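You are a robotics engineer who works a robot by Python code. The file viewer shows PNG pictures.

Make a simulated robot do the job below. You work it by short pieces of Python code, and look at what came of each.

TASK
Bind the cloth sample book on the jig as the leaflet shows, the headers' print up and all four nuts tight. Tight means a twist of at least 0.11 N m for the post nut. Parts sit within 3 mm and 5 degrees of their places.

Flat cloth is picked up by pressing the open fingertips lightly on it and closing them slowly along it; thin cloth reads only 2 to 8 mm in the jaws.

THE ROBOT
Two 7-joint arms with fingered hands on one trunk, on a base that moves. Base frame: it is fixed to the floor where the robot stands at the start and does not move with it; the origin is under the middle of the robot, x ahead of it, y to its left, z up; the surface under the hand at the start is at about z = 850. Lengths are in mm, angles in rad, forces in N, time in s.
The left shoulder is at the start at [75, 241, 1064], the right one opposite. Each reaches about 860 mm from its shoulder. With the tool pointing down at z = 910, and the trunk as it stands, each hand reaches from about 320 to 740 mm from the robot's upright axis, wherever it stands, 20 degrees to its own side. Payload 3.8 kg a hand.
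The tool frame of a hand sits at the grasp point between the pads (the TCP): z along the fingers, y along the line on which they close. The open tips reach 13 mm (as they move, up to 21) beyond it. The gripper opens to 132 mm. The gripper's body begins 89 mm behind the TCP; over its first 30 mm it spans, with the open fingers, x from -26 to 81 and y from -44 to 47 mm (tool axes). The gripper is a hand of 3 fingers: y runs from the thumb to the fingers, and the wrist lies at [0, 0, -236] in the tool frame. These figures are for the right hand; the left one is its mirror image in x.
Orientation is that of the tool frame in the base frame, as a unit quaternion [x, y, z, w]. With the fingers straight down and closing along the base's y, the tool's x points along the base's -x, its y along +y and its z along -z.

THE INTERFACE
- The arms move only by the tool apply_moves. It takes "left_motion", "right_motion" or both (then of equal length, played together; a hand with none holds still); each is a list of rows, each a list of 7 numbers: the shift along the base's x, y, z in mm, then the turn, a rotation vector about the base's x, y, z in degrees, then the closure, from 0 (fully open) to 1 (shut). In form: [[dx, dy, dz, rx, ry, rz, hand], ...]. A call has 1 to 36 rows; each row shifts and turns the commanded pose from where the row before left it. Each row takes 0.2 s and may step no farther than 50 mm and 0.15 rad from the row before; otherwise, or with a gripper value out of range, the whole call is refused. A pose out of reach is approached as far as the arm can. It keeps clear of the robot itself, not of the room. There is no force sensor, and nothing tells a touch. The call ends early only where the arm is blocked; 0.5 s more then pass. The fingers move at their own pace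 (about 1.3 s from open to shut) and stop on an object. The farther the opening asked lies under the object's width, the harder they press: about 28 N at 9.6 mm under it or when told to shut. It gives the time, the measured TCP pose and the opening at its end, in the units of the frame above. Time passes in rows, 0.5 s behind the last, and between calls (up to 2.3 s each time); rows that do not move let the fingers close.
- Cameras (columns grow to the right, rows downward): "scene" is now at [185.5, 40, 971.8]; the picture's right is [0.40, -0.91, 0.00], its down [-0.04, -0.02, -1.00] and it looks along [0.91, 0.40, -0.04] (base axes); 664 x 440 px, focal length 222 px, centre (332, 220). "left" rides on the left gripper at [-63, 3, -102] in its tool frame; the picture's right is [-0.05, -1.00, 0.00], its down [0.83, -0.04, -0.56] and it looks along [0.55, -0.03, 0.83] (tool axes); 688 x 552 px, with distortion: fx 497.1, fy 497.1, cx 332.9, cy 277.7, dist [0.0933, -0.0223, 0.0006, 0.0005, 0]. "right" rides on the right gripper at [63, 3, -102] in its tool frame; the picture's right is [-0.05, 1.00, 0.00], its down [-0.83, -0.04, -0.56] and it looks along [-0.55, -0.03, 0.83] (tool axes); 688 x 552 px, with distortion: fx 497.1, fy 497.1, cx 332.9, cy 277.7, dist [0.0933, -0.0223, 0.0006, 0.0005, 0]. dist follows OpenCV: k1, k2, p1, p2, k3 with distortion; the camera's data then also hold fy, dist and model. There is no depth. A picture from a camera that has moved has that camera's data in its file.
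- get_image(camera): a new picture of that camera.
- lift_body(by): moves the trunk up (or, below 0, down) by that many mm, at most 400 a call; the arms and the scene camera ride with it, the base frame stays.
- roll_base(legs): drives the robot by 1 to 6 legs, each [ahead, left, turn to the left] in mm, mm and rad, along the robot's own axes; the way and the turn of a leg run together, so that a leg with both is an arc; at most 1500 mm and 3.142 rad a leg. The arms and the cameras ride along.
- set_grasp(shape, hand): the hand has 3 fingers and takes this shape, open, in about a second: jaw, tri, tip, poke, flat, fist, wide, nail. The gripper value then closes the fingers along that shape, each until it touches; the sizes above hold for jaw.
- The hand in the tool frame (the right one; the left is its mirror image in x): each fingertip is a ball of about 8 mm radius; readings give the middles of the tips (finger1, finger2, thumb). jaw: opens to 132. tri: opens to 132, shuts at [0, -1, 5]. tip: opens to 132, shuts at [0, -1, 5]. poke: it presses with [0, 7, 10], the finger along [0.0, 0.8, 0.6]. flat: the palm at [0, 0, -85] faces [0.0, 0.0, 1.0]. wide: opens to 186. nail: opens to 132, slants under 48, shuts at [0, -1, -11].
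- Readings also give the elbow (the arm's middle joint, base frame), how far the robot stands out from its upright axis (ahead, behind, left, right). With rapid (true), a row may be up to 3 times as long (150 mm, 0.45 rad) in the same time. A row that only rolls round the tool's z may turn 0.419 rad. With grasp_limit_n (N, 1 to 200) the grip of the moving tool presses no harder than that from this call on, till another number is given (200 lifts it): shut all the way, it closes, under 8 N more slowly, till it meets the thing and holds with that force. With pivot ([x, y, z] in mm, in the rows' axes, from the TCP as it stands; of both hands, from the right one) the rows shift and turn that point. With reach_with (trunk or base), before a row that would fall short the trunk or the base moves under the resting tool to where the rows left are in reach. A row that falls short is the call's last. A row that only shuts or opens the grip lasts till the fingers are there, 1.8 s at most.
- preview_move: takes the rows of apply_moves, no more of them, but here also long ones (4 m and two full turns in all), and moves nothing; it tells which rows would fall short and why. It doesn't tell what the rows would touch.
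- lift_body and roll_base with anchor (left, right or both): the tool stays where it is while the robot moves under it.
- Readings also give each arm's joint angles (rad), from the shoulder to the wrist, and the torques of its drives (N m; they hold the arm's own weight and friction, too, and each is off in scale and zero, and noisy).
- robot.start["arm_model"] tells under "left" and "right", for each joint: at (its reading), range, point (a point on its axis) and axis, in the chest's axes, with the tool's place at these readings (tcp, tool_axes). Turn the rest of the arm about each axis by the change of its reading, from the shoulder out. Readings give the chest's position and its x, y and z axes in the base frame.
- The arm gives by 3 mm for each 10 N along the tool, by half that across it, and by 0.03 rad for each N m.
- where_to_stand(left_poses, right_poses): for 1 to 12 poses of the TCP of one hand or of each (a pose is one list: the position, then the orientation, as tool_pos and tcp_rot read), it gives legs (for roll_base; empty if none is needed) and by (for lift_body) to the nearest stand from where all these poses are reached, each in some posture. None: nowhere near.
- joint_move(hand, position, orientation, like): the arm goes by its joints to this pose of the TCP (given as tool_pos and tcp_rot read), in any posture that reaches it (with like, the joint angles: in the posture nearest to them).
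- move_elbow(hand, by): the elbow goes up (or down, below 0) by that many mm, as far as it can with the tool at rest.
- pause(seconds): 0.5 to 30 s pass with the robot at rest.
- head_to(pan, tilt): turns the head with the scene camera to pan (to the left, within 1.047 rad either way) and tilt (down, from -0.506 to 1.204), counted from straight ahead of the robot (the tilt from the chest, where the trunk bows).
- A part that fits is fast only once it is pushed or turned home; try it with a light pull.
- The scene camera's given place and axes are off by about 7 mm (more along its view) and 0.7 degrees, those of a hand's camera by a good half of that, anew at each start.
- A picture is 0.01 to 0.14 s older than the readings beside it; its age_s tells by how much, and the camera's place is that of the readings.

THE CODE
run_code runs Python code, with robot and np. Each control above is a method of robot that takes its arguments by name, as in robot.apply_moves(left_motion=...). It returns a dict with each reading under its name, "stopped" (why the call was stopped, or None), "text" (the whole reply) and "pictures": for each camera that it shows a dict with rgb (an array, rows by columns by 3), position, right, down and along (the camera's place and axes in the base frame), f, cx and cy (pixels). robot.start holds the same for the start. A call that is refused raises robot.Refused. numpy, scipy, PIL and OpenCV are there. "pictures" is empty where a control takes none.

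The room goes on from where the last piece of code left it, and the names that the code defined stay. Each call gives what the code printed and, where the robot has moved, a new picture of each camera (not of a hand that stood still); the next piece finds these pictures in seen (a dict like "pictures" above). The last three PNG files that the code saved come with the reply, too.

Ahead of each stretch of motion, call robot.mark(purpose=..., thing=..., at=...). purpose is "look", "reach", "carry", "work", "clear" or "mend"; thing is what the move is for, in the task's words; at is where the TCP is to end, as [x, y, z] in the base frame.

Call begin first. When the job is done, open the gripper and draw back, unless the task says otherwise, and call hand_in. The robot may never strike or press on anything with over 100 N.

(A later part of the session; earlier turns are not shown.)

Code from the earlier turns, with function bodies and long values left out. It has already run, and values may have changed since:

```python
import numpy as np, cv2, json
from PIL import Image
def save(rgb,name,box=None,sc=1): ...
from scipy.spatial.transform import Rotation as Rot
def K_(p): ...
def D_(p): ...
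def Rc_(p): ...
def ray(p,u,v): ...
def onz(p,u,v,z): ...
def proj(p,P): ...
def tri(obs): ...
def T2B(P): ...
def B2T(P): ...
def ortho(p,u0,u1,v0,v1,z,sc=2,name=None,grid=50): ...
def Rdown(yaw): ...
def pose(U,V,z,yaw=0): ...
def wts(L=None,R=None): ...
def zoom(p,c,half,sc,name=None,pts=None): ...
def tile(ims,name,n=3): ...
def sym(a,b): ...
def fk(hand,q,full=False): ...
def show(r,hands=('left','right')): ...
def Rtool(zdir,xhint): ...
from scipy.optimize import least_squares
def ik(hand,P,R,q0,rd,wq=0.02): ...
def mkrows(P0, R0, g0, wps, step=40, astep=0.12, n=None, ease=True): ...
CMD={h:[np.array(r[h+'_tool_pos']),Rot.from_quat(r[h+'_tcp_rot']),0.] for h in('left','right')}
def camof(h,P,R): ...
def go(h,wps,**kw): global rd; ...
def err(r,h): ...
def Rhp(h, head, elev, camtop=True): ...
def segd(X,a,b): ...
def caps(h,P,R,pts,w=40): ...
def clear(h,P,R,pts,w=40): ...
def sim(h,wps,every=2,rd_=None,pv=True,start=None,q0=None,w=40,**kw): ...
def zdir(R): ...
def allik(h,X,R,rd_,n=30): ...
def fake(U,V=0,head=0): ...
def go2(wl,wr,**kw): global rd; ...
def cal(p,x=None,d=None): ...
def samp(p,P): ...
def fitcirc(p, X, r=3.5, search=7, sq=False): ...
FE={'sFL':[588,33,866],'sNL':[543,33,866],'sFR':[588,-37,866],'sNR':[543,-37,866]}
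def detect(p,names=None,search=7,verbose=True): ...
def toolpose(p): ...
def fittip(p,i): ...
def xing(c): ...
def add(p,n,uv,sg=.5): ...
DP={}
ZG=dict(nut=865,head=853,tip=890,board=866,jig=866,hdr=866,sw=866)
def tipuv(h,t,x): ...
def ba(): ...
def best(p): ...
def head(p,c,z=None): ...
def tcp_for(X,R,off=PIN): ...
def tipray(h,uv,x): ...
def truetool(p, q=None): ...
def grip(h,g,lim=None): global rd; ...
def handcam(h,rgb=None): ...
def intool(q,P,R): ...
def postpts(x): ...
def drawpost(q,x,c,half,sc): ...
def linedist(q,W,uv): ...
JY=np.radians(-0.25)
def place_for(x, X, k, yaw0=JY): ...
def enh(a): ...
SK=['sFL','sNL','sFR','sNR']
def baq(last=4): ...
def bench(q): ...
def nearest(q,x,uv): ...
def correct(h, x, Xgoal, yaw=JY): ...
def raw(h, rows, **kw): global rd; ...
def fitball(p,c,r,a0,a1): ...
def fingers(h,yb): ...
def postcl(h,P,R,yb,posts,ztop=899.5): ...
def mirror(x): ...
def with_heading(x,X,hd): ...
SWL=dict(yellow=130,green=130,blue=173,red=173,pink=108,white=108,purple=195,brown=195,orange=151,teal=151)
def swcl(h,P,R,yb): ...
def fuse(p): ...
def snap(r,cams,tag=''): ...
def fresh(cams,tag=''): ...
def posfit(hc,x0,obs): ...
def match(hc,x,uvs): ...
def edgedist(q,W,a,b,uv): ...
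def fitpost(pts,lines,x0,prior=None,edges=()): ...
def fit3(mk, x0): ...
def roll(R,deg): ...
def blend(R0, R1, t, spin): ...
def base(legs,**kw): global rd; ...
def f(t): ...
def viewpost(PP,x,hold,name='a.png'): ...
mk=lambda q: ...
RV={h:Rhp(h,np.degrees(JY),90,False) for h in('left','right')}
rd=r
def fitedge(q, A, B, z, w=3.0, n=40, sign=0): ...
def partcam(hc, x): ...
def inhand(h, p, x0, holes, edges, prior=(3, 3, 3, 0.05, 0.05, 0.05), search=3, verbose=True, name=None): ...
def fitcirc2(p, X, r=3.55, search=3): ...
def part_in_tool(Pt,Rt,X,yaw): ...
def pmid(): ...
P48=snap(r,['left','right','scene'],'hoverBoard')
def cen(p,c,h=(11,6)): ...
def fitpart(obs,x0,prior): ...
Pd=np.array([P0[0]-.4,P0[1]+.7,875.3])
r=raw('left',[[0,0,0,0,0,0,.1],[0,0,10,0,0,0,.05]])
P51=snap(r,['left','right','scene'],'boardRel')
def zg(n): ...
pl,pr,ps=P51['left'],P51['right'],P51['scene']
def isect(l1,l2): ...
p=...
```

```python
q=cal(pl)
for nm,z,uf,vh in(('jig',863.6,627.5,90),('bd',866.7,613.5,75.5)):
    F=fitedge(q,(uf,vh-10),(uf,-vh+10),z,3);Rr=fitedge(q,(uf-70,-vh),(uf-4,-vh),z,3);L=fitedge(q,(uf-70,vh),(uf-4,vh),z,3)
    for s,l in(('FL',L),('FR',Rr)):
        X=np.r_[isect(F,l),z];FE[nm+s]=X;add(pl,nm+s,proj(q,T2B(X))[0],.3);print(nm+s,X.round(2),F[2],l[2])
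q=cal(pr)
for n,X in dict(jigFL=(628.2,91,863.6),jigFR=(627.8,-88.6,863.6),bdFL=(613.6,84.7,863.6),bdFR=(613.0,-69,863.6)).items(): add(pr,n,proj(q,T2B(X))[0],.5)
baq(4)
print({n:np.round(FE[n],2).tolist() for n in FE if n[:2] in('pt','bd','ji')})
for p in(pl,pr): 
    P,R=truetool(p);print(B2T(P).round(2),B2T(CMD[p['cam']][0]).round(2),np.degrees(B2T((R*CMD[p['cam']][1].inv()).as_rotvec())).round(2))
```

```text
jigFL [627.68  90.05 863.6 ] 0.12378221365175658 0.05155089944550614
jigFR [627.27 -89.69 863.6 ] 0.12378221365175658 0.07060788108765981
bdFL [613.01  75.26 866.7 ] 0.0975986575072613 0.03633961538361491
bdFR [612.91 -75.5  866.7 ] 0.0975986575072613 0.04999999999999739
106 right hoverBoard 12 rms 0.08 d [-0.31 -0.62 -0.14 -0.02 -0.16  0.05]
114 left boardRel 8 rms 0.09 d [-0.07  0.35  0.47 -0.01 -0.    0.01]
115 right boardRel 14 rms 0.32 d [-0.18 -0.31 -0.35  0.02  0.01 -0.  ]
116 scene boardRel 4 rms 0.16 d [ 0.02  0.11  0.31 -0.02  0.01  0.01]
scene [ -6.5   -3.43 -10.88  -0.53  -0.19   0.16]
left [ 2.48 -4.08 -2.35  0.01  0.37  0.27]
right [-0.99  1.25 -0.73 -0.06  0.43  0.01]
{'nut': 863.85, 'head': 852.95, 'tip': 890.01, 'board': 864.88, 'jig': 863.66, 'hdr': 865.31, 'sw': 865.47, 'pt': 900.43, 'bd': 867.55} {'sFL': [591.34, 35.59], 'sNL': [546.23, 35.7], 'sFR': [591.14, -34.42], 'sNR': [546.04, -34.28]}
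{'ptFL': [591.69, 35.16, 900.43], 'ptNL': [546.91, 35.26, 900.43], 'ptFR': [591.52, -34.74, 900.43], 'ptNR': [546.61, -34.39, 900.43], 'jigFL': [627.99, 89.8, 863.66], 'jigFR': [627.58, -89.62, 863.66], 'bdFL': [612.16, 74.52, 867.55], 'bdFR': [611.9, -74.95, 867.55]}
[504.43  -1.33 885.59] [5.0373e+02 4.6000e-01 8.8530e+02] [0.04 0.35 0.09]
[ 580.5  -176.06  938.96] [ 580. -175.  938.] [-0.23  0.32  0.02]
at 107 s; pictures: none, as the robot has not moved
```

```python
def loc(p,pts=(),lines=(),verbose=True,pri=(1.2,1.2,1.2,.15,.15,.15)):
    # pts: (X bench, uv, sigma px); lines: (A,B bench 3D, uv, sigma mm)
    def f(d):
        q=bench(cal(p,None,d));o=[(proj(q,X)[0]-uv)/s for X,uv,s in pts]
        for A,B,uv,s in lines:
            n=np.cross(ray(q,*uv),B-A);o.append([(A-q['position'])@n/np.linalg.norm(n)/s])
        return np.concatenate(o+[d/np.array(pri)])
    o=least_squares(f,np.zeros(6),loss='soft_l1',f_scale=1.5);DP[p['id']]=o.x
    if verbose: print('loc',p['cam'],len(pts),'pts',len(lines)//2,'lines d',o.x.round(2),'res',o.fun[:-6].round(1))
    return best(p)
ONRACK=['brown','purple','red','blue','orange','teal','yellow','green','pink','white','black','cream']
SWL.update(black=87,cream=87);print(SWL)
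SWW=57.
def rackloc(p,verbose=True):
    q=cal(p);pts=[];nm=[]
    for n in ONRACK:
        for s in'FN':
            X=np.array(FE[n+s]);d=np.linalg.norm(T2B(X)-q['position'])
            if d>330: continue
            f=fitcirc(q,X,3.55,4,False)
            if f is None or f[2]>.25 or abs(f[1]-3.6)>.4: continue
            pts.append((X,proj(q,T2B(f[0]))[0],.4));nm.append(n+s)
    if verbose: print(nm)
    return loc(p,pts,verbose=verbose)
def swpose(q,n,verbose=True):
    # far-hole position, yaw and width of a swatch that lies on the rack, from a localised picture
    F,N=np.array(FE[n+'F']),np.array(FE[n+'N']);L=SWL[n];z=F[2];d=(F-N)[:2]/np.linalg.norm((F-N)[:2]);l=np.array([-d[1],d[0]])
    hs=[fitcirc(q,X,3.55,4,False) for X in(F,N)]
    a,b=F[:2]+d*6,F[:2]-d*min(L-20,150);E=[]
    for s in(1,-1): E.append(fitedge(q,a+s*l*SWW/2,b+s*l*SWW/2,z,2.5,n=80))
    fe=fitedge(q,F[:2]+d*12+l*22,F[:2]+d*12-l*22,z,3)
    m0=(E[0][0]+E[1][0])/2;m1=(E[0][1]+E[1][1])/2;dd=(m0-m1)/np.linalg.norm(m0-m1)
    if verbose: print(n,'holes',[None if h is None else h[0][:2].round(2).tolist() for h in hs],'mid',m0.round(2),m1.round(2),'width',round(np.linalg.norm(E[0][0]-E[1][0]),2),round(np.linalg.norm(E[0][1]-E[1][1]),2),'fit',round(E[0][2],2),round(E[1][2],2),'yaw',round(np.degrees(np.arctan2(dd[1],dd[0])),2),'far',((fe[0]+fe[1])/2).round(2))
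    return m0,dd,hs
def hov(n,z=890.):
    F,N=np.array(FE[n+'F']),np.array(FE[n+'N']);d=(F-N)/np.linalg.norm(F-N);c=F-d*(SWL[n]/2-12);c[2]=z;return c
for n in ONRACK: print(n,hov(n).round(1))
print({h:(B2T(RV[h].as_matrix().T).round(3).tolist()) for h in RV})
G0=0.53
wl=[((503,0,925),RV['left'],None),((510,130,930),None,.3),(hov('brown',915),None,G0),(hov('brown'),None,G0,15)]
wr=[((560,-260,945),blend(CMD['right'][1],RV['right'],.5) if 0 else None,.2),(hov('purple',915),RV['right'],G0),(hov('purple'),None,G0,15)]
sim('left',wl,3);sim('right',[(hov('purple',925),RV['right'],G0),(hov('purple'),None,G0,15)],3);
```

```text
{'yellow': 130, 'green': 130, 'blue': 173, 'red': 173, 'pink': 108, 'white': 108, 'purple': 195, 'brown': 195, 'orange': 151, 'teal': 151, 'black': 87, 'cream': 87}
brown [518.7 255.  890. ]
purple [ 517.1 -405.   890. ]
red [519.2 406.8 890. ]
blue [ 517.6 -253.   890. ]
orange [ 516.8 -481.   890. ]
teal [519.5 482.6 890. ]
yellow [ 517.2 -177.   890. ]
green [518. 179. 890.]
pink [ 517.4 -328.9  890. ]
white [518.6 330.3 890. ]
black [ 721.2 -411.8  890. ]
cream [ 721.1 -487.9  890. ]
{'left': [[1.0, -0.004, 0.0], [-0.004, -1.0, 0.0], [0.0, -0.0, -1.0]], 'right': [[-1.0, 0.004, -0.0], [0.004, 1.0, -0.0], [0.0, -0.0, -1.0]]}
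0 [504.   0. 885.] [ 1.92  0.69 -1.12  2.09  1.61 -1.72  0.25] 0.0 0.0 elb [ 547.  292. 1077.] wr [ 500.   -0. 1122.] [(57, 'fing-table'), (57, 'fing-table')]
3 [505.  32. 928.] [ 1.95  0.79 -1.02  2.13  1.74 -1.77  0.21] 0.0 0.0 elb [ 539.  322. 1100.] wr [ 505.   32. 1165.] [(100, 'fing-table'), (100, 'fing-table')]
6 [512. 165. 929.] [ 1.77  1.24 -0.88  2.31  1.82 -1.76 -0.07] 0.0 0.0 elb [ 466.  454. 1103.] wr [ 512.  165. 1165.] [(101, 'fing-table'), (101, 'fing-table')]
9 [519. 255. 912.] [ 1.59  1.57 -0.83  2.32  1.81 -1.64 -0.39] 0.0 0.0 elb [ 380.  518. 1121.] wr [ 519.  255. 1148.] [(84, 'fing-table'), (84, 'fing-table')]
11 [519. 255. 890.] [ 1.54  1.57 -0.86  2.34  1.75 -1.6  -0.39] 0.0 0.0 elb [ 380.  520. 1113.] wr [ 519.  255. 1126.] [(62, 'fing-table'), (62, 'fing-table')]
every row is in reach
left fingertips at the last pose, as now bent (base frame): [[403.0, 346.0, 900.0], [426.0, 354.0, 900.0], [338.0, 528.0, 901.0]]
0 [ 580. -175.  938.] [ 1.96  1.56 -1.29  2.13  1.98 -1.2  -2.01] 0.0 0.0 elb [ 389. -503. 1157.] wr [ 568. -263. 1157.] [(74, 'tip-leaf'), (81, 'fing-leaf')]
3 [ 559. -253.  938.] [ 1.95  1.78 -1.3   2.2   1.99 -1.24 -1.88] 0.0 0.0 elb [ 323. -531. 1167.] wr [ 538. -323. 1162.] [(92, 'tip-leaf'), (102, 'fing-leaf')]
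6 [ 538. -327.  936.] [ 1.93  1.96 -1.32  2.21  1.98 -1.31 -1.7 ] 0.0 0.0 elb [ 267. -542. 1173.] wr [ 515. -375. 1166.] [(104, 'fing-table'), (108, 'fing-table')]
9 [ 524. -378.  933.] [ 1.9   2.04 -1.33  2.18  1.93 -1.38 -1.46] 0.0 0.0 elb [ 241. -543. 1176.] wr [ 506. -404. 1167.] [(102, 'fing-table'), (106, 'fing-table')]
12 [ 518. -403.  927.] [ 1.88  2.03 -1.32  2.16  1.88 -1.46 -1.13] 0.0 0.0 elb [ 244. -543. 1176.] wr [ 511. -409. 1164.] [(98, 'fing-table'), (100, 'fing-table')]
15 [ 517. -405.  899.] [ 1.83  2.   -1.36  2.17  1.83 -1.42 -0.99] 0.0 0.0 elb [ 255. -543. 1173.] wr [ 517. -405. 1135.] [(71, 'fing-table'), (71, 'fing-table')]
16 [ 517. -405.  890.] [ 1.81  2.   -1.38  2.17  1.81 -1.39 -0.98] 0.0 0.0 elb [ 256. -543. 1172.] wr [ 517. -405. 1126.] [(62, 'fing-table'), (62, 'fing-table')]
every row is in reach
right fingertips at the last pose, as now bent (base frame): [[596.0, -105.0, 886.0], [618.0, -95.0, 886.0], [665.0, -237.0, 887.0]]
at 107 s; pictures: scene
```

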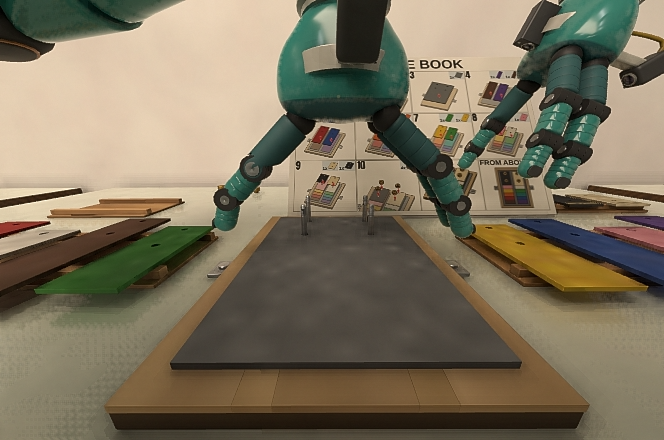

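```python
WMAX={'left':186.,'right':132.}
def gw(h,w): return 1-w/WMAX[h]
robot.mark(purpose='reach',thing='brown swatch (left hand) and purple swatch (right hand)',at=T2B(hov('brown',868)).tolist())
wl=[((504,15,915),RV['left'],.1),((512,150,925),None,.45),(hov('brown',908),None,gw('left',61)),(hov('brown'),None,gw('left',61),12)]
wr=[(hov('purple',912),RV['right'],gw('right',61)),(hov('purple'),None,gw('right',61),12)]
r=go2(wl,wr,astep=.135)
P52=snap(r,['left','right','scene'],'hovBrownPurple')
for h,n in(('left','brown'),('right','purple')):
    q=rackloc(P52[h]);swpose(q,n);P,R=truetool(P52[h],q);print(h,B2T(P).round(2),B2T(CMD[h][0]).round(2),np.degrees(B2T((R*CMD[h][1].inv()).as_rotvec())).round(2),rd[h+'_fingertips'])
```

```text
left at [520.7 253.9 888.8] err [ 2.  -1.1 -1.2] [-0.34  0.07  0.3 ] w 59.7 q [1.618, 1.585, -0.955, 2.334, 1.758, -1.56, -0.396] t 110.2
right at [ 518.  -407.5  891.1] err [ 1.  -2.4  1.1] [-0.02 -0.11 -0.06] w 60.0 q [1.796, 2.0, -1.36, 2.169, 1.812, -1.391, -0.988] t 110.2
['brownN', 'whiteN']
loc left 2 pts 0 lines d [-0.64  0.13  1.08 -0.03 -0.03 -0.1 ] res [ 0.2  0.3 -0.2 -0.3]
brown holes [[604.88, 254.97], [559.19, 254.88]] mid [610.22 254.66] [454.22 255.34] width 55.41 55.13 fit 0.04 0.08 yaw -0.25 far [615.66 254.75]
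left [520.91 253.85 888.85] [518.72 255.02 890.  ] [-0.31 -0.03  0.2 ] [[-11.8, 38.3, 5.0], [12.4, 38.0, 4.9], [0.5, -38.8, 4.0]]
['purpleF', 'purpleN', 'orangeF']
loc right 3 pts 0 lines d [-0.36  0.17  0.41  0.   -0.01  0.05] res [-0.1  0.  -0.   0.2  0.1 -0.2]
purple holes [[602.55, -405.35], [557.56, -405.19]] mid [ 608.56 -405.44] [ 452.56 -404.65] width 55.82 55.78 fit 0.03 0.05 yaw -0.29 far [ 614.56 -405.4 ]
right [ 518.66 -406.64  890.2 ] [ 517.06 -405.05  890.  ] [ 0.15 -0.13 -0.18] [[11.6, 38.7, 5.3], [-12.3, 38.0, 5.2], [0.2, -39.0, 3.4]]
at 110 s; pictures: scene, right, left
```

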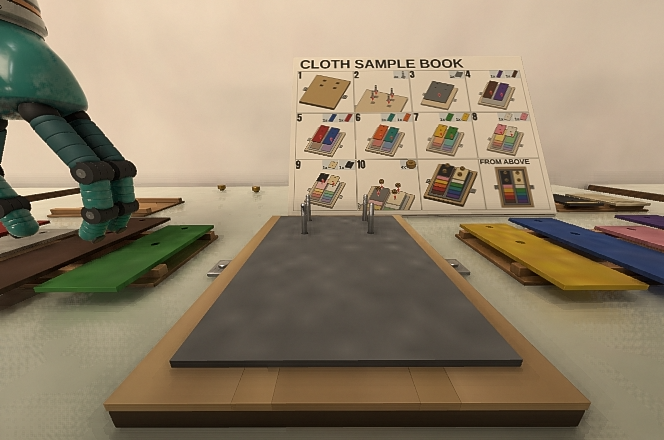

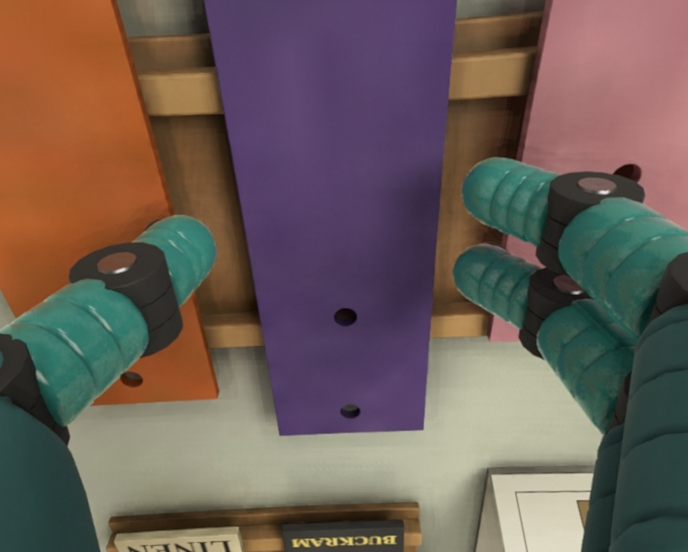

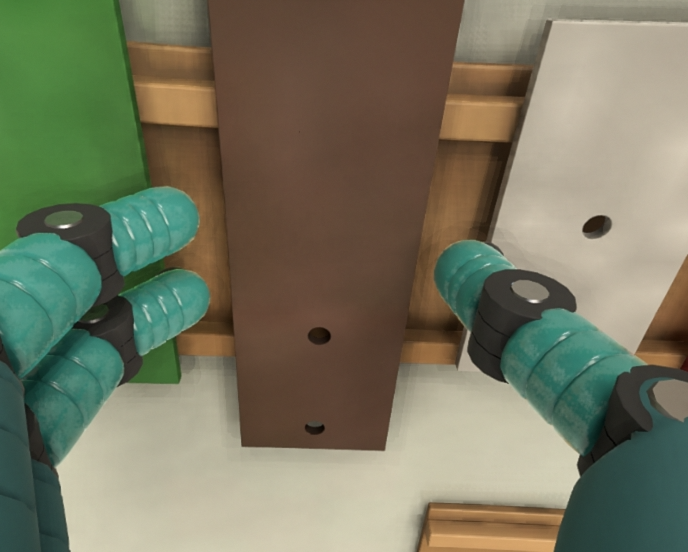

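```python
SWW=56.
def swmodel(n,xn=None):
    L=SWL[n];xn=xn or -min(L-20,135)
    return [(0,0),(-45,0)],[((8,28),(xn,28)),((8,-28),(xn,-28)),((12,24),(12,-24))]
def swin(h,p,n,x0=None,prior=(2,2,1.5,.005,.005,.02),name=None,search=3):
    if x0 is None:
        P,R=truetool(p,cal(p));x0=part_in_tool(P,R,FE[n+'F'],JY)
    return inhand(h,p,x0,*swmodel(n),prior=prior,name=name,search=search)
XS={}
for h,n in(('left','brown'),('right','purple')):
    XS[h]=swin(h,P52[h],n,name='a.png' if h=='left' else 'b.png');print(XS[h].round(3))
    print('centre in tool',postpts(XS[h])(np.array([12-SWL[n]/2,0,0])).round(2))
save(P52['scene']['rgb'],'c.png',(0,120,220,300),5)
```

```text
inhand 2 holes [np.float64(3.77), np.float64(3.77)] 3 edges; shift [ 0.45 -0.58  0.67] turn [-0.01 -0.1  -0.04] res [-0.6 -0.1  0.4 -0.   0.1  0.1  0.4 -0.3 -0.1 -0.1]
[ 8.4564e+01 -1.0960e+00  2.4830e+01 -3.1380e+00 -5.0000e-03  3.0000e-03]
centre in tool [-0.94 -1.36 24.98]
inhand 2 holes [np.float64(3.75), np.float64(3.72)] 3 edges; shift [ 0.09  0.42 -0.02] turn [-0.01 -0.07  0.03] res [-0.3 -0.   0.3  0.1  0.1 -0.  -0.  -0.1 -0.   0.1]
[-8.4096e+01  1.8100e+00  2.5150e+01 -4.0000e-03 -3.1410e+00 -4.0000e-03]
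centre in tool [ 1.4   1.57 25.07]
at 110 s; pictures: a.png, b.png, c.png
```

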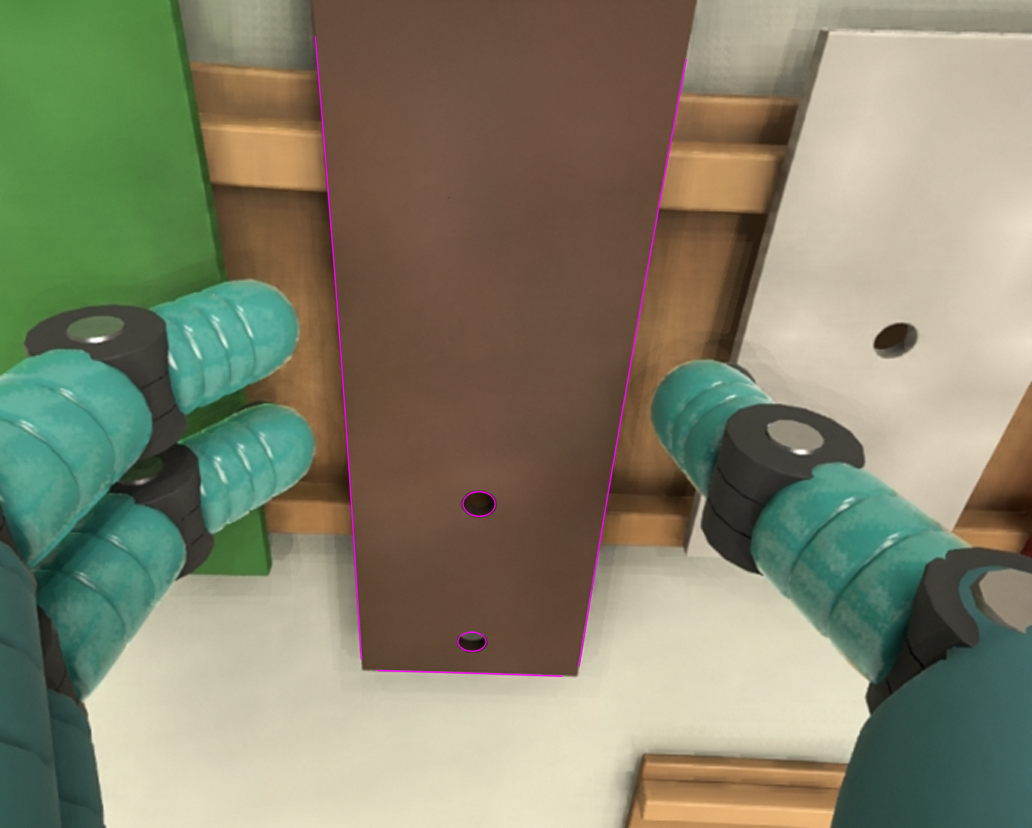

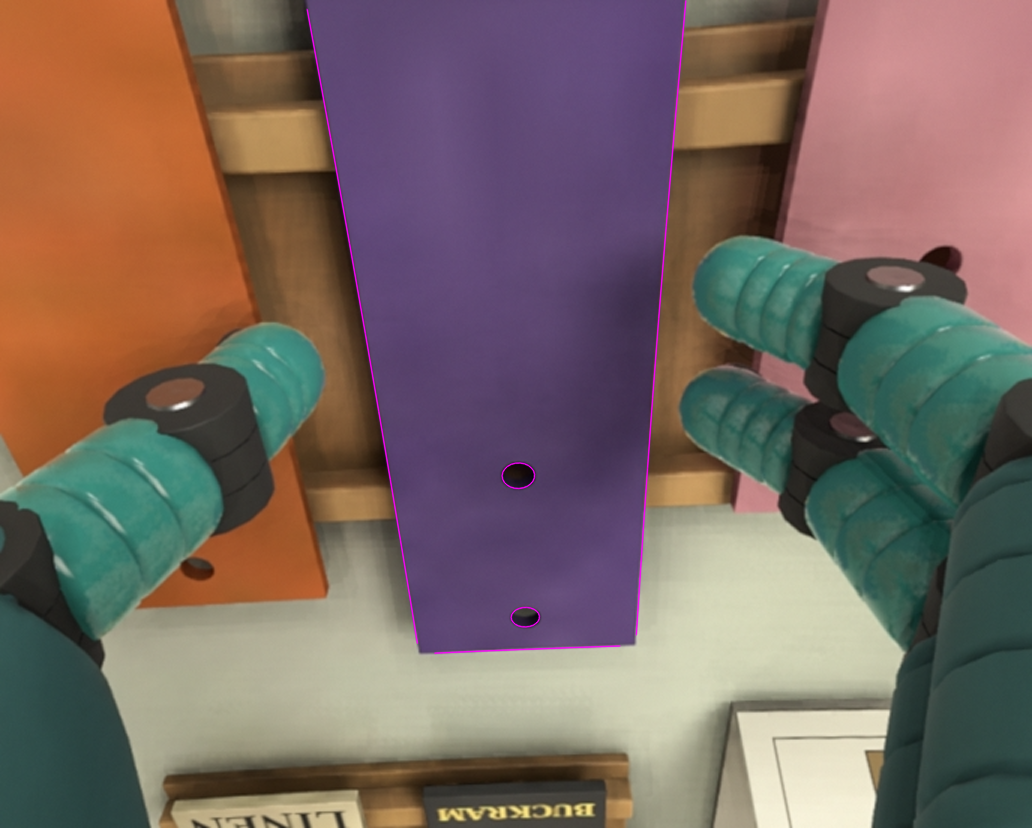

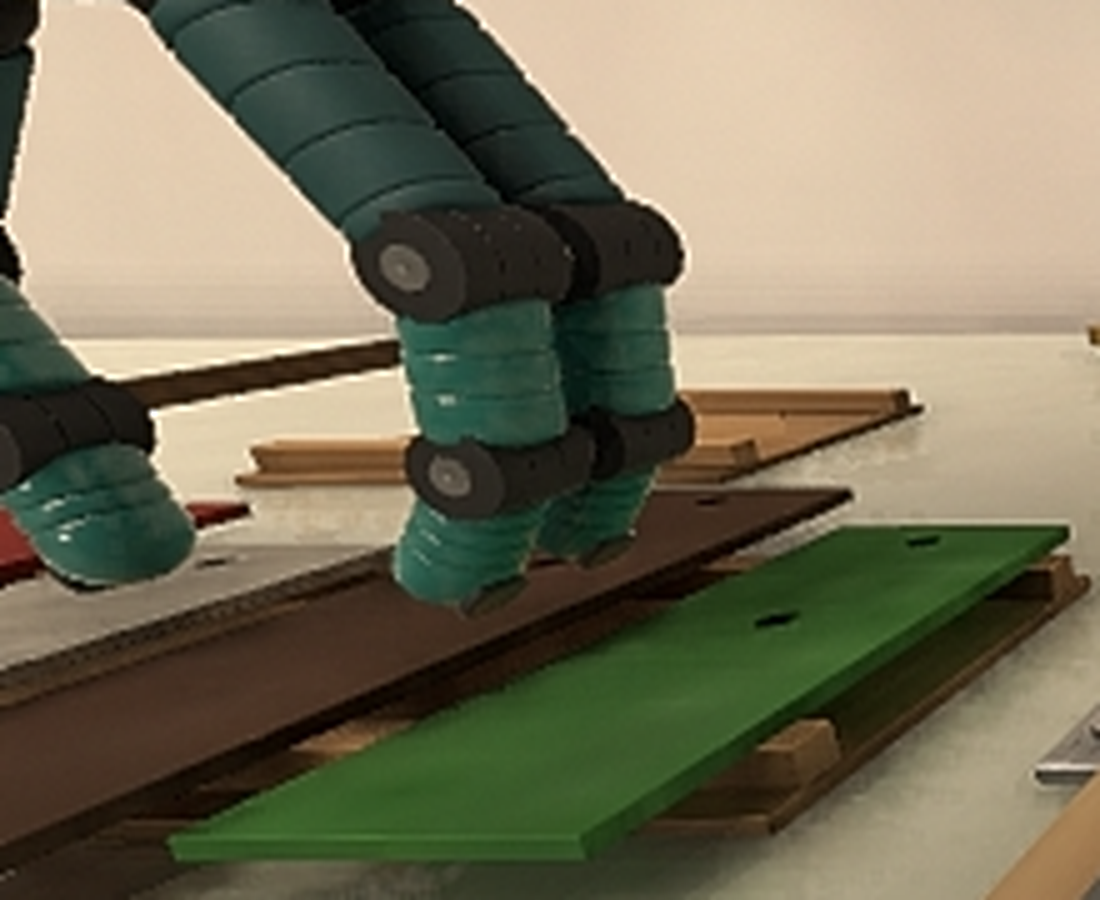

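```python
def onx(hc,u,v,x):
    d=ray(hc,u,v);return hc['position']+d*(x-hc['position'][0])/d[0]
hc=handcam('left')
for xx in(-20,-21,-22): print('finger joint',onx(hc,65,219,xx).round(1))
for xx in(-8.5,-9.5,-10.5): print('thumb joint',onx(hc,529,291,xx).round(1))
print([proj(hc,t)[0].round(1) for t in rd['left_fingertips']])
# scene: same discs
qs=bench(cal(P52['scene']));P,R=truetool(P52['left']);qt=intool(cal(P52['scene']),P,R)
hc=handcam('left',P52['left']['rgb'])
X,res=tri([(hc,65,219),(qt,450/5-.5,120+476/5-.5)]);print(X.round(1),res)
a=cv2.resize(P52['left']['rgb'],None,fx=2,fy=2,interpolation=cv2.INTER_CUBIC)
for t in rd['left_fingertips']:
    t=np.array(t);d=t-hc['position'];d/=np.linalg.norm(d);e1=np.cross(d,[0,0,1]);e1/=np.linalg.norm(e1);e2=np.cross(d,e1);an=np.linspace(0,6.284,40)
    cv2.polylines(a,[np.round((proj(hc,t+8*(np.cos(an)[:,None]*e1+np.sin(an)[:,None]*e2))+.5)*2).astype(np.int32)],True,(255,0,255),1)
Image.fromarray(a[300:800]).save('a.png')
zoom(P52['scene'],(60,205),(60,45),9,'b.png',pts=[proj(qt,t)[0] for t in rd['left_fingertips']]);
```

```text
finger joint [-20.   49.5 -12.9]
finger joint [-21.   48.5 -14.7]
finger joint [-22.   47.5 -16.6]
thumb joint [ -8.5 -44.7 -14.6]
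thumb joint [ -9.5 -43.9 -16.1]
thumb joint [-10.5 -43.1 -17.6]
[array([157.7, 218.2]), array([172.1, 301.2]), array([471.1, 276.7])]
[-19.9  49.6 -13. ] [array([-0.6,  0.9]), array([-0.2,  0.2])]
at 110 s; pictures: a.png, b.png
```

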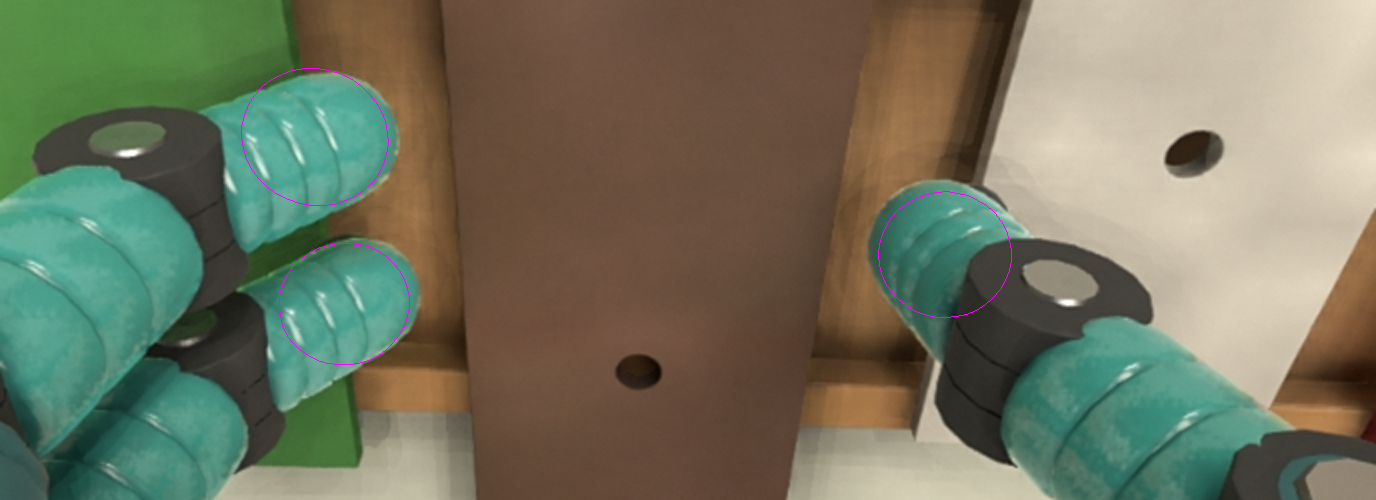

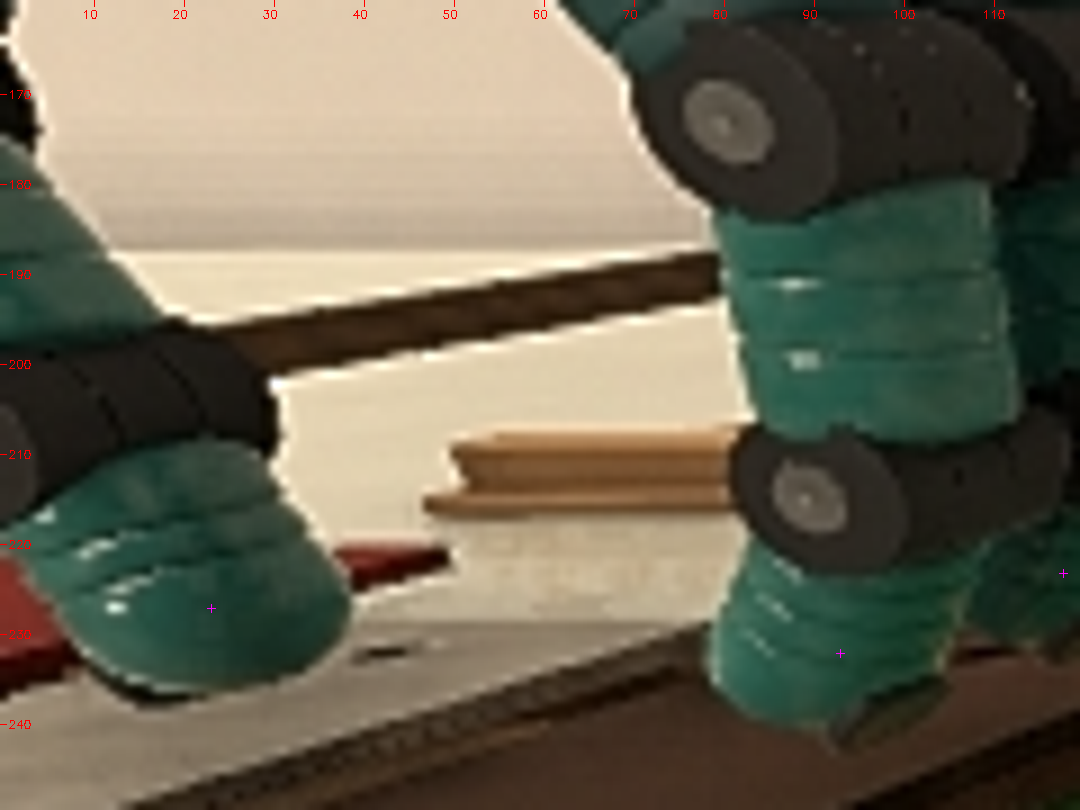

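```python
def pickwps(h,x,n,ztop=2.8,dz=0.,xoff=0.):
    c=postpts(x)(np.array([12-SWL[n]/2+xoff,0,0]));R=CMD[h][1];d=B2T(R.apply(c-[0,.3,ztop]));P0=B2T(CMD[h][0]);Pg=P0+d+[0,0,dz]
    # yaw only
    ax=B2T((R*Rot.from_rotvec(x[3:])).apply([1,0,0]));tx=B2T(R.apply([1,0,0]));tx=tx*np.sign(tx[0]);dy=np.arctan2(ax[1],ax[0])-np.arctan2(tx[1],tx[0])
    Rn=Rot.from_rotvec([0,0,dy if abs(dy)>.005 else 0])*R
    print(h,n,'shift',d.round(2),'yaw',round(np.degrees(dy),2))
    return [(np.r_[Pg[:2],Pg[2]+14],Rn,None,8),(Pg,Rn,None,7)]
def grip2(gl,gr,lim=None):
    global rd
    kw={'grasp_limit_n':lim} if lim else {}
    r=robot.apply_moves(left_motion=[[0,0,0,0,0,0,gl]],right_motion=[[0,0,0,0,0,0,gr]],**kw);CMD['left'][2]=gl;CMD['right'][2]=gr;rd=r
    for h in('left','right'): err(r,h);print(r[h+'_fingertips'])
    return r
wl=pickwps('left',XS['left'],'brown',dz=.7);wr=pickwps('right',XS['right'],'purple')
r=go2(wl,wr)
P53=snap(r,['left','right'],'atBrownPurple')
for h,n in(('left','brown'),('right','purple')):
    x=swin(h,P53[h],n);print('centre in tool',postpts(x)(np.array([12-SWL[n]/2,0,0])).round(2),rd[h+'_fingertips'])
```

```text
left brown shift [ -0.93   1.66 -22.18] yaw -0.18
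right purple shift [ -1.4    1.27 -22.27] yaw 0.16
left at [519.  255.3 867.2] err [ 1.2 -1.4 -1.3] [-0.2   0.16  0.05] w 60.6 q [1.569, 1.58, -0.977, 2.347, 1.7, -1.52, -0.393] t 111.4
right at [ 515.6 -404.5  868.9] err [-0.  -0.7  1.2] [-0.02 -0.11 -0.06] w 60.0 q [1.752, 1.99, -1.388, 2.189, 1.772, -1.326, -0.97] t 111.4
inhand 2 holes [np.float64(3.74), np.float64(3.76)] 3 edges; shift [ 0.81 -0.44 -0.05] turn [-0.07 -0.02 -0.05] res [-0.1 -0.3  0.1  0.   0.1  0.   0.  -0.1 -0.4 -0. ]
centre in tool [ 0.89 -0.04  3.23] [[-11.8, 38.3, 5.0], [12.4, 38.0, 4.9], [0.5, -38.8, 4.0]]
inhand 2 holes [np.float64(3.77), np.float64(3.73)] 3 edges; shift [-0.24  0.54  0.35] turn [ 0.   -0.05  0.09] res [-0.2 -0.   0.2  0.   0.1 -0.   0.  -0.1 -0.   0. ]
centre in tool [-0.97 -0.62  3.67] [[11.9, 37.8, 4.8], [-12.3, 38.0, 5.2], [0.2, -39.0, 3.4]]
at 111 s; pictures: scene, right, left
```

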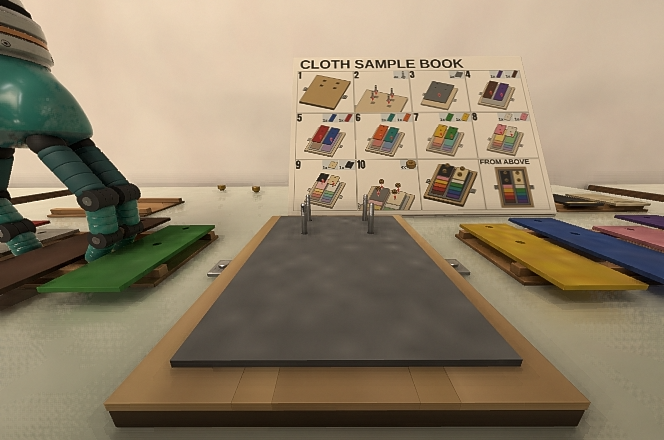

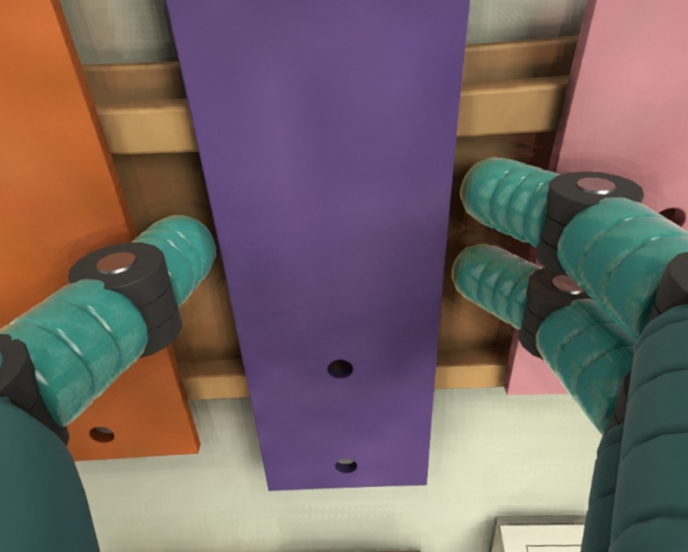

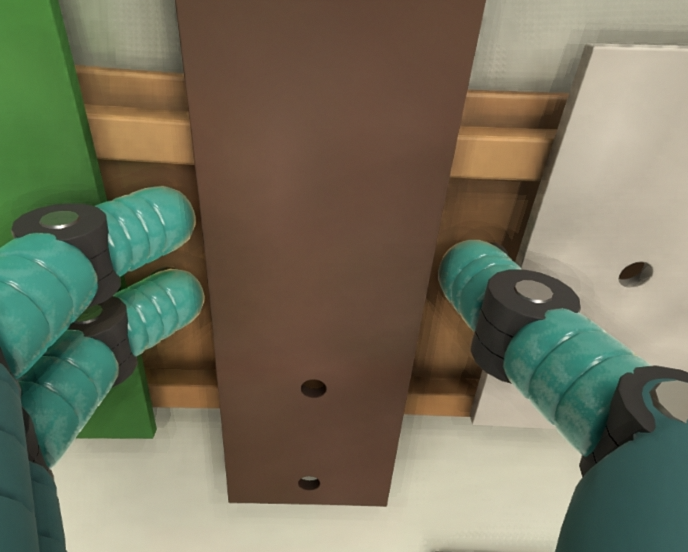

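```python
def raw2(rl,rr,**kw):
    global rd
    cv=lambda rows:[list(map(float,np.r_[T2B(w[:3]),T2B(w[3:6]),w[6]])) for w in rows]
    A,B=cv(rl),cv(rr);r=robot.apply_moves(left_motion=A,right_motion=B,**kw)
    if r['stopped'] or 'short' in r['text']: print('!!',r['text'].split('\n')[-3:],r['stopped'])
    for h,rows in(('left',A),('right',B)):
        for w in rows: CMD[h]=[CMD[h][0]+w[:3],Rot.from_rotvec(np.radians(w[3:6]))*CMD[h][1],w[6]]
    rd=r;err(r,'left');err(r,'right');return r
gl,gr=CMD['left'][2],CMD['right'][2]
r=raw2([[0,0,-.6,0,0,0,gl],[0,0,0,0,0,0,1],[0,0,3,0,0,0,1],[0,0,7,0,0,0,1]],[[0,0,-1.,0,0,0,gr],[0,0,0,0,0,0,1],[0,0,3,0,0,0,1],[0,0,7,0,0,0,1]],grasp_limit_n=10)
P54=snap(r,['left','right','scene'],'liftBrownPurple')
for h,n in(('left','brown'),('right','purple')):
    x0=XS[h].copy();x0[1]=0;x0[2]=2.8
    XS[h]=x=swin(h,P54[h],n,x0,prior=(3,3,3,.05,.05,.05));print(x[:3].round(2),'centre in tool',postpts(x)(np.array([12-SWL[n]/2,0,0])).round(2),rd[h+'_fingertips'])
```

```text
left at [517.  253.6 877.9] err [-0.8 -3.1 -0. ] [-0.09  0.14  0.05] w 51.7 q [1.585, 1.583, -0.963, 2.346, 1.724, -1.538, -0.393] t 112.9
right at [ 514.6 -405.3  877.9] err [-1.  -1.5  1.2] [-0.16 -0.2  -0.06] w 51.2 q [1.765, 1.997, -1.368, 2.189, 1.789, -1.353, -0.972] t 112.9
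inhand 2 holes [np.float64(3.75), np.float64(3.75)] 3 edges; shift [ 2.04 -0.01  0.24] turn [0.44 0.07 0.06] res [-0.2 -0.3  0.2  0.   0.1 -0.   0.  -0.1 -0.2 -0.2]
[ 8.66e+01 -1.00e-02  3.04e+00] centre in tool [ 1.1  -0.18  3.09] [[-13.2, 33.5, 5.2], [12.3, 34.0, 5.1], [0.4, -34.7, 4.2]]
inhand 2 holes [np.float64(3.76), np.float64(3.73)] 3 edges; shift [-2.46  0.63  0.62] turn [-0.68  0.13 -0.13] res [-0.3 -0.   0.1  0.   0.4 -0.  -0.   0.   0.1 -0. ]
[-86.56   0.63   3.42] centre in tool [-1.06  0.57  3.15] [[12.6, 35.9, 5.7], [-12.1, 35.0, 5.3], [-0.2, -34.5, 4.1]]
at 113 s; pictures: scene, right, left
```

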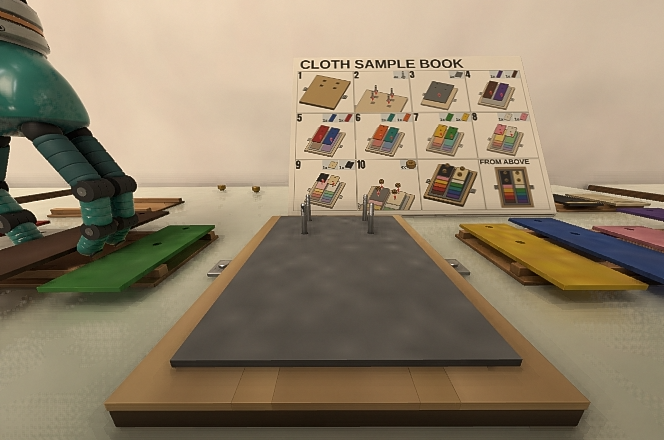

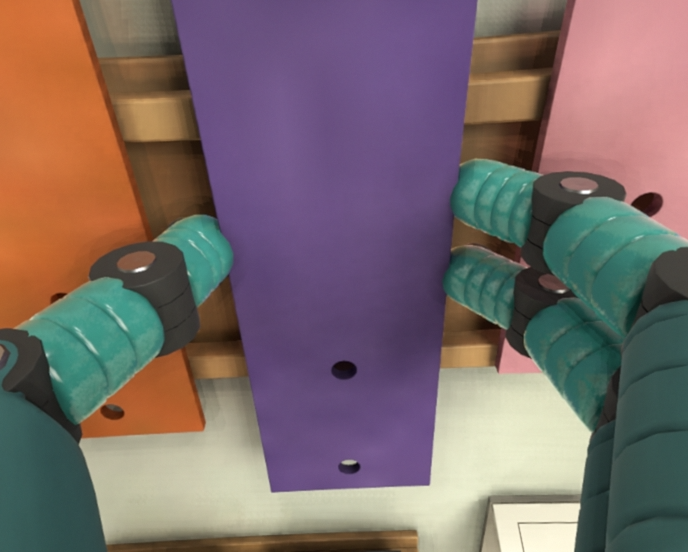

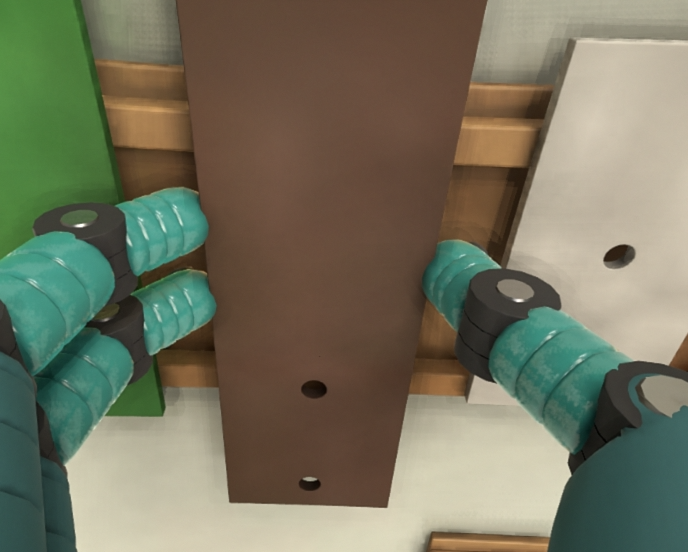

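```python
ONRACK.remove('brown');ONRACK.remove('purple')
def colgoal(c,z):
    m=(np.array(FE['ptF'+c])+FE['ptN'+c])[:2]/2*.7+(np.array(FE['sF'+c])+FE['sN'+c])[:2]/2*.3
    return np.r_[m+22.5*np.array([np.cos(JY),np.sin(JY)]),z]
def carrywps(h,x,c,zt=926.):
    P,R=place_for(x,colgoal(c,907.6),0);P0=B2T(CMD[h][0]);s=np.sign(P0[1]-P[1])
    w=[]
    if P0[2]<900: w.append((np.r_[P0[0],P0[1]-s*12,max(P0[2]+22,900)],None,None,30))
    return w+[(np.r_[P[0],P[1]+s*min(85,abs(P0[1]-P[1])*.5),zt],R,None),(np.r_[P[0],P[1]+s*3,zt-5],None,None,35),(P,None,None,10)]
wl=carrywps('left',XS['left'],'L')
wr=[((515,-395,900),None,None,30),((507,-200,926),None,None)]
robot.mark(purpose='carry',thing='brown swatch',at=T2B(wl[-1][0]).tolist())
sim('left',wl,2,pv=False)
r=go2(wl,wr)
P55=snap(r,['left','right','scene'],'hoverBrown')
```

```text
0 [518. 257. 878.] [ 1.58  1.59 -0.96  2.35  1.73 -1.54 -0.4 ] 0.0 0.0 elb [ 376.  520. 1119.] wr [ 518.  257. 1114.] [(50, 'fing-table'), (50, 'fing-table')]
2 [517. 230. 907.] [ 1.68  1.51 -0.94  2.34  1.8  -1.62 -0.31] 0.0 0.0 elb [ 400.  505. 1121.] wr [ 517.  231. 1144.] [(79, 'fing-table'), (79, 'fing-table')]
4 [507. 152. 924.] [ 1.84  1.24 -0.98  2.32  1.82 -1.69 -0.04] 0.0 0.0 elb [ 469.  447. 1115.] wr [ 507.  154. 1161.] [(96, 'fing-table'), (97, 'fing-table')]
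6 [505.  73. 925.] [ 1.94  0.97 -1.05  2.22  1.78 -1.7   0.14] 0.0 0.0 elb [ 520.  371. 1113.] wr [ 505.   76. 1161.] [(96, 'fing-table'), (97, 'fing-table')]
8 [505.  36. 916.] [ 1.97  0.84 -1.09  2.15  1.74 -1.69  0.2 ] 0.0 0.0 elb [ 535.  333. 1108.] wr [ 505.   39. 1153.] [(88, 'fing-table'), (89, 'fing-table')]
9 [505.  35. 911.] [ 1.96  0.84 -1.1   2.16  1.72 -1.69  0.2 ] 0.0 0.0 elb [ 535.  333. 1105.] wr [ 505.   38. 1147.] [(82, 'fing-table'), (83, 'fing-table')]
left at [505.7  33.4 911.8] err [ 0.6 -2.1  1.1] [-0.07  0.46  0.19] w 51.3 q [1.953, 0.827, -1.105, 2.138, 1.721, -1.686, 0.19] t 115.3
right at [ 505.9 -201.5  927.2] err [-1.1 -1.5  1.2] [-0.16 -0.2  -0.06] w 51.1 q [2.049, 1.47, -1.279, 2.354, 1.869, -1.524, -0.22] t 115.3
at 115 s; pictures: scene, right, left
```

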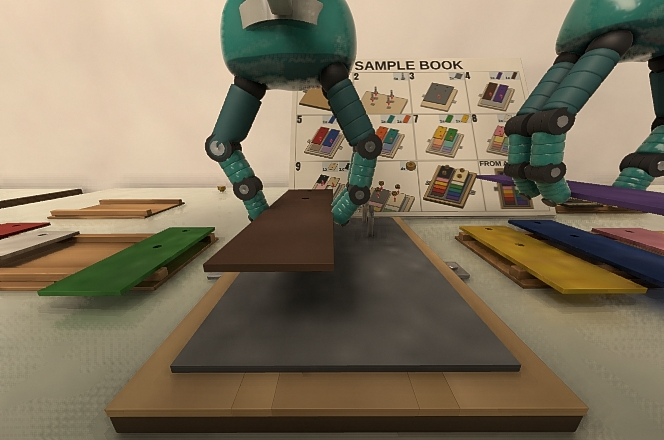

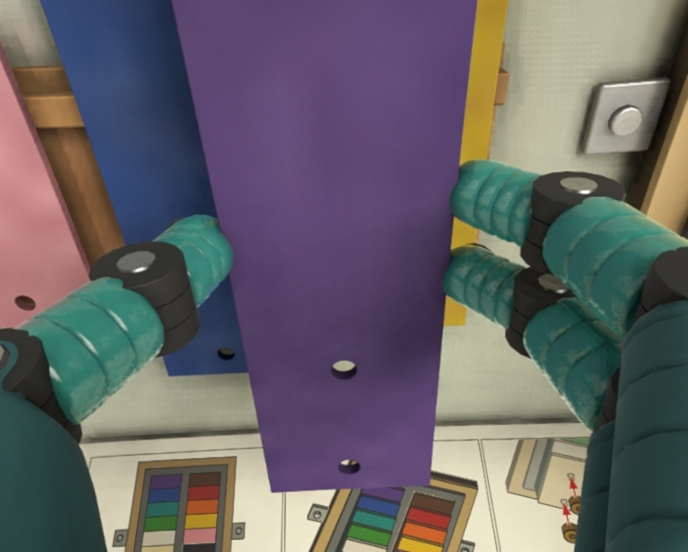

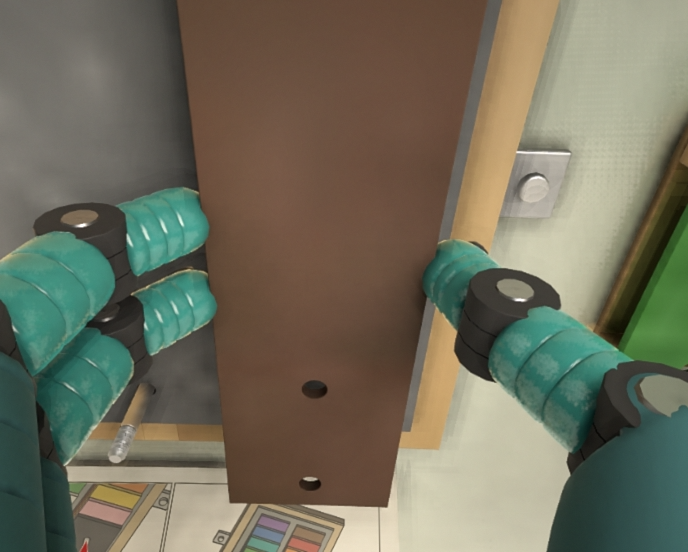

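```python
from scipy.ndimage import gaussian_filter1d
def iswood(c): 
    r,g,b=c[...,0],c[...,1],c[...,2];return (r>60)&(r/g>1.12)&(r/g<1.42)&(g/b>1.22)&(g/b<2.1)
def isgrey(c):
    r,g,b=c[...,0],c[...,1],c[...,2];return (r/g>.9)&(r/g<1.12)&(g/b>.9)&(g/b<1.25)
def edgepts(q,A,B,w,cl,cr,step=2.5):
    # cl: colour test left of A->B, cr: right
    A=np.array(A,float);B=np.array(B,float);L=np.linalg.norm(B-A);d=(B-A)/L;nn=np.array([-d[1],d[0],0]);t=np.arange(-w-2,w+2,.05)
    S=A+np.arange(0,L,step)[:,None]*d;X=S[:,None,:]+t[None,:,None]*nn;c=0
    for o in(-.6,0,.6):
        c_,ok=samp(q,X+o*d);c=c+c_/3
    cs=gaussian_filter1d(c,4,axis=1)+1e-3;g=np.linalg.norm(gaussian_filter1d(c,5,axis=1,order=1),axis=2);out=[]
    for i in range(len(S)):
        if not ok[i].all(): continue
        good=np.zeros(len(t),bool);good[36:-36]=cl(cs[i,72:])&cr(cs[i,:-72])&cl(cs[i,60:-12])&cr(cs[i,12:-60])
        if not good.any(): continue
        k=(g[i]*good).argmax()
        if g[i,k]>=g[i,k-1] and g[i,k]>=g[i,k+1] and g[i,k]>.4: out.append(X[i,k])
    return np.array(out)
def jiglines():
    o={}
    for nm,ln in(('jig',150),('bd',150)):
        a,b=np.array(FE[nm+'FL']),np.array(FE[nm+'FR']);d=(a-b)/np.linalg.norm(a-b);f=np.array([d[1],-d[0],0])
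        ci,co=(iswood,isgrey) if nm=='jig' else (isgrey,iswood)
        o[nm+'F']=(b+d*3,a-d*3,ci,co);o[nm+'L']=(a-f*3,a-f*ln,ci,co);o[nm+'R']=(b-f*ln,b-f*3,ci,co)
    return o
def jigloc(p,pts=None,name=None,use=('jigF','jigL','jigR','bdF','bdL','bdR')):
    q=cal(p);P=[(np.array(FE[n]),np.array(uv,float),.6) for n,uv in(pts or {}).items()];cp=B2T(q['position'])
    for it in range(2):
        Ls=[];al=[];info=[]
        for k,(A,B,cl,cr) in jiglines().items():
            if k not in use: continue
            if k[-1]=='L' and cp[1]>A[1]-3 or k[-1]=='R' and cp[1]<A[1]+3: continue
            E=edgepts(q,A,B,3.5 if it==0 else 1.5,cl,cr)
            if len(E)<4: continue
            d=(B-A)/np.linalg.norm(B-A);nn=np.array([-d[1],d[0],0]);s=(E-A)@d;t=(E-A)@nn
            o=least_squares(lambda x:np.r_[x[0]+x[1]*(s-s.mean())-t,x[1]*10],[np.median(t),0],loss='cauchy',f_scale=.15);inl=abs(o.fun[:-1])<.3
            if inl.sum()<4: continue
            ss=np.percentile(s[inl],[10,90]);info.append((k,int(inl.sum())))
            for s_ in ss: Ls.append((A,B,proj(q,T2B(A+d*s_+nn*(o.x[0]+o.x[1]*(s_-s.mean()))))[0],.2 if k[0]=='j' else .4))
            al+=list(proj(q,T2B(E[inl])))
        q=loc(p,P,Ls,verbose=it==1)
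    print(info)
    if name:
        a=cv2.resize(p['rgb'],None,fx=1.5,fy=1.5,interpolation=cv2.INTER_CUBIC)
        for u in al: cv2.circle(a,tuple(np.round((u+.5)*1.5).astype(int)),1,(255,0,255),-1)
        for n in FE:
            if n[:2] in('pt','tb'): cv2.drawMarker(a,tuple(np.round((proj(q,T2B(FE[n]))[0]+.5)*1.5).astype(int)),(255,0,0),cv2.MARKER_CROSS,7,1)
        Image.fromarray(a).save(name)
    return q
p=P55['left'];q=jigloc(p,name='a.png')
tile([zoom(p,(118,452),16,12,pts=proj(q,T2B(FE['ptFR']))),zoom(p,(534,187),48,4),zoom(P51['left'],(655,225),48,4),zoom(P55['right'],(625,118),48,4)],'b.png',2)
print(proj(q,T2B(FE['ptFR'])))
```

```text
loc left 0 pts 4 lines d [-1.43 -0.51  0.46 -0.04  0.02 -0.13] res [ 0.1  0.1  0.4 -0.8 -0.1 -0.3  0.5 -0.1]
[('jigF', 17), ('jigL', 38), ('bdF', 16), ('bdL', 47)]
[[116.39560476 458.74416609]]
at 115 s; pictures: a.png, b.png
```

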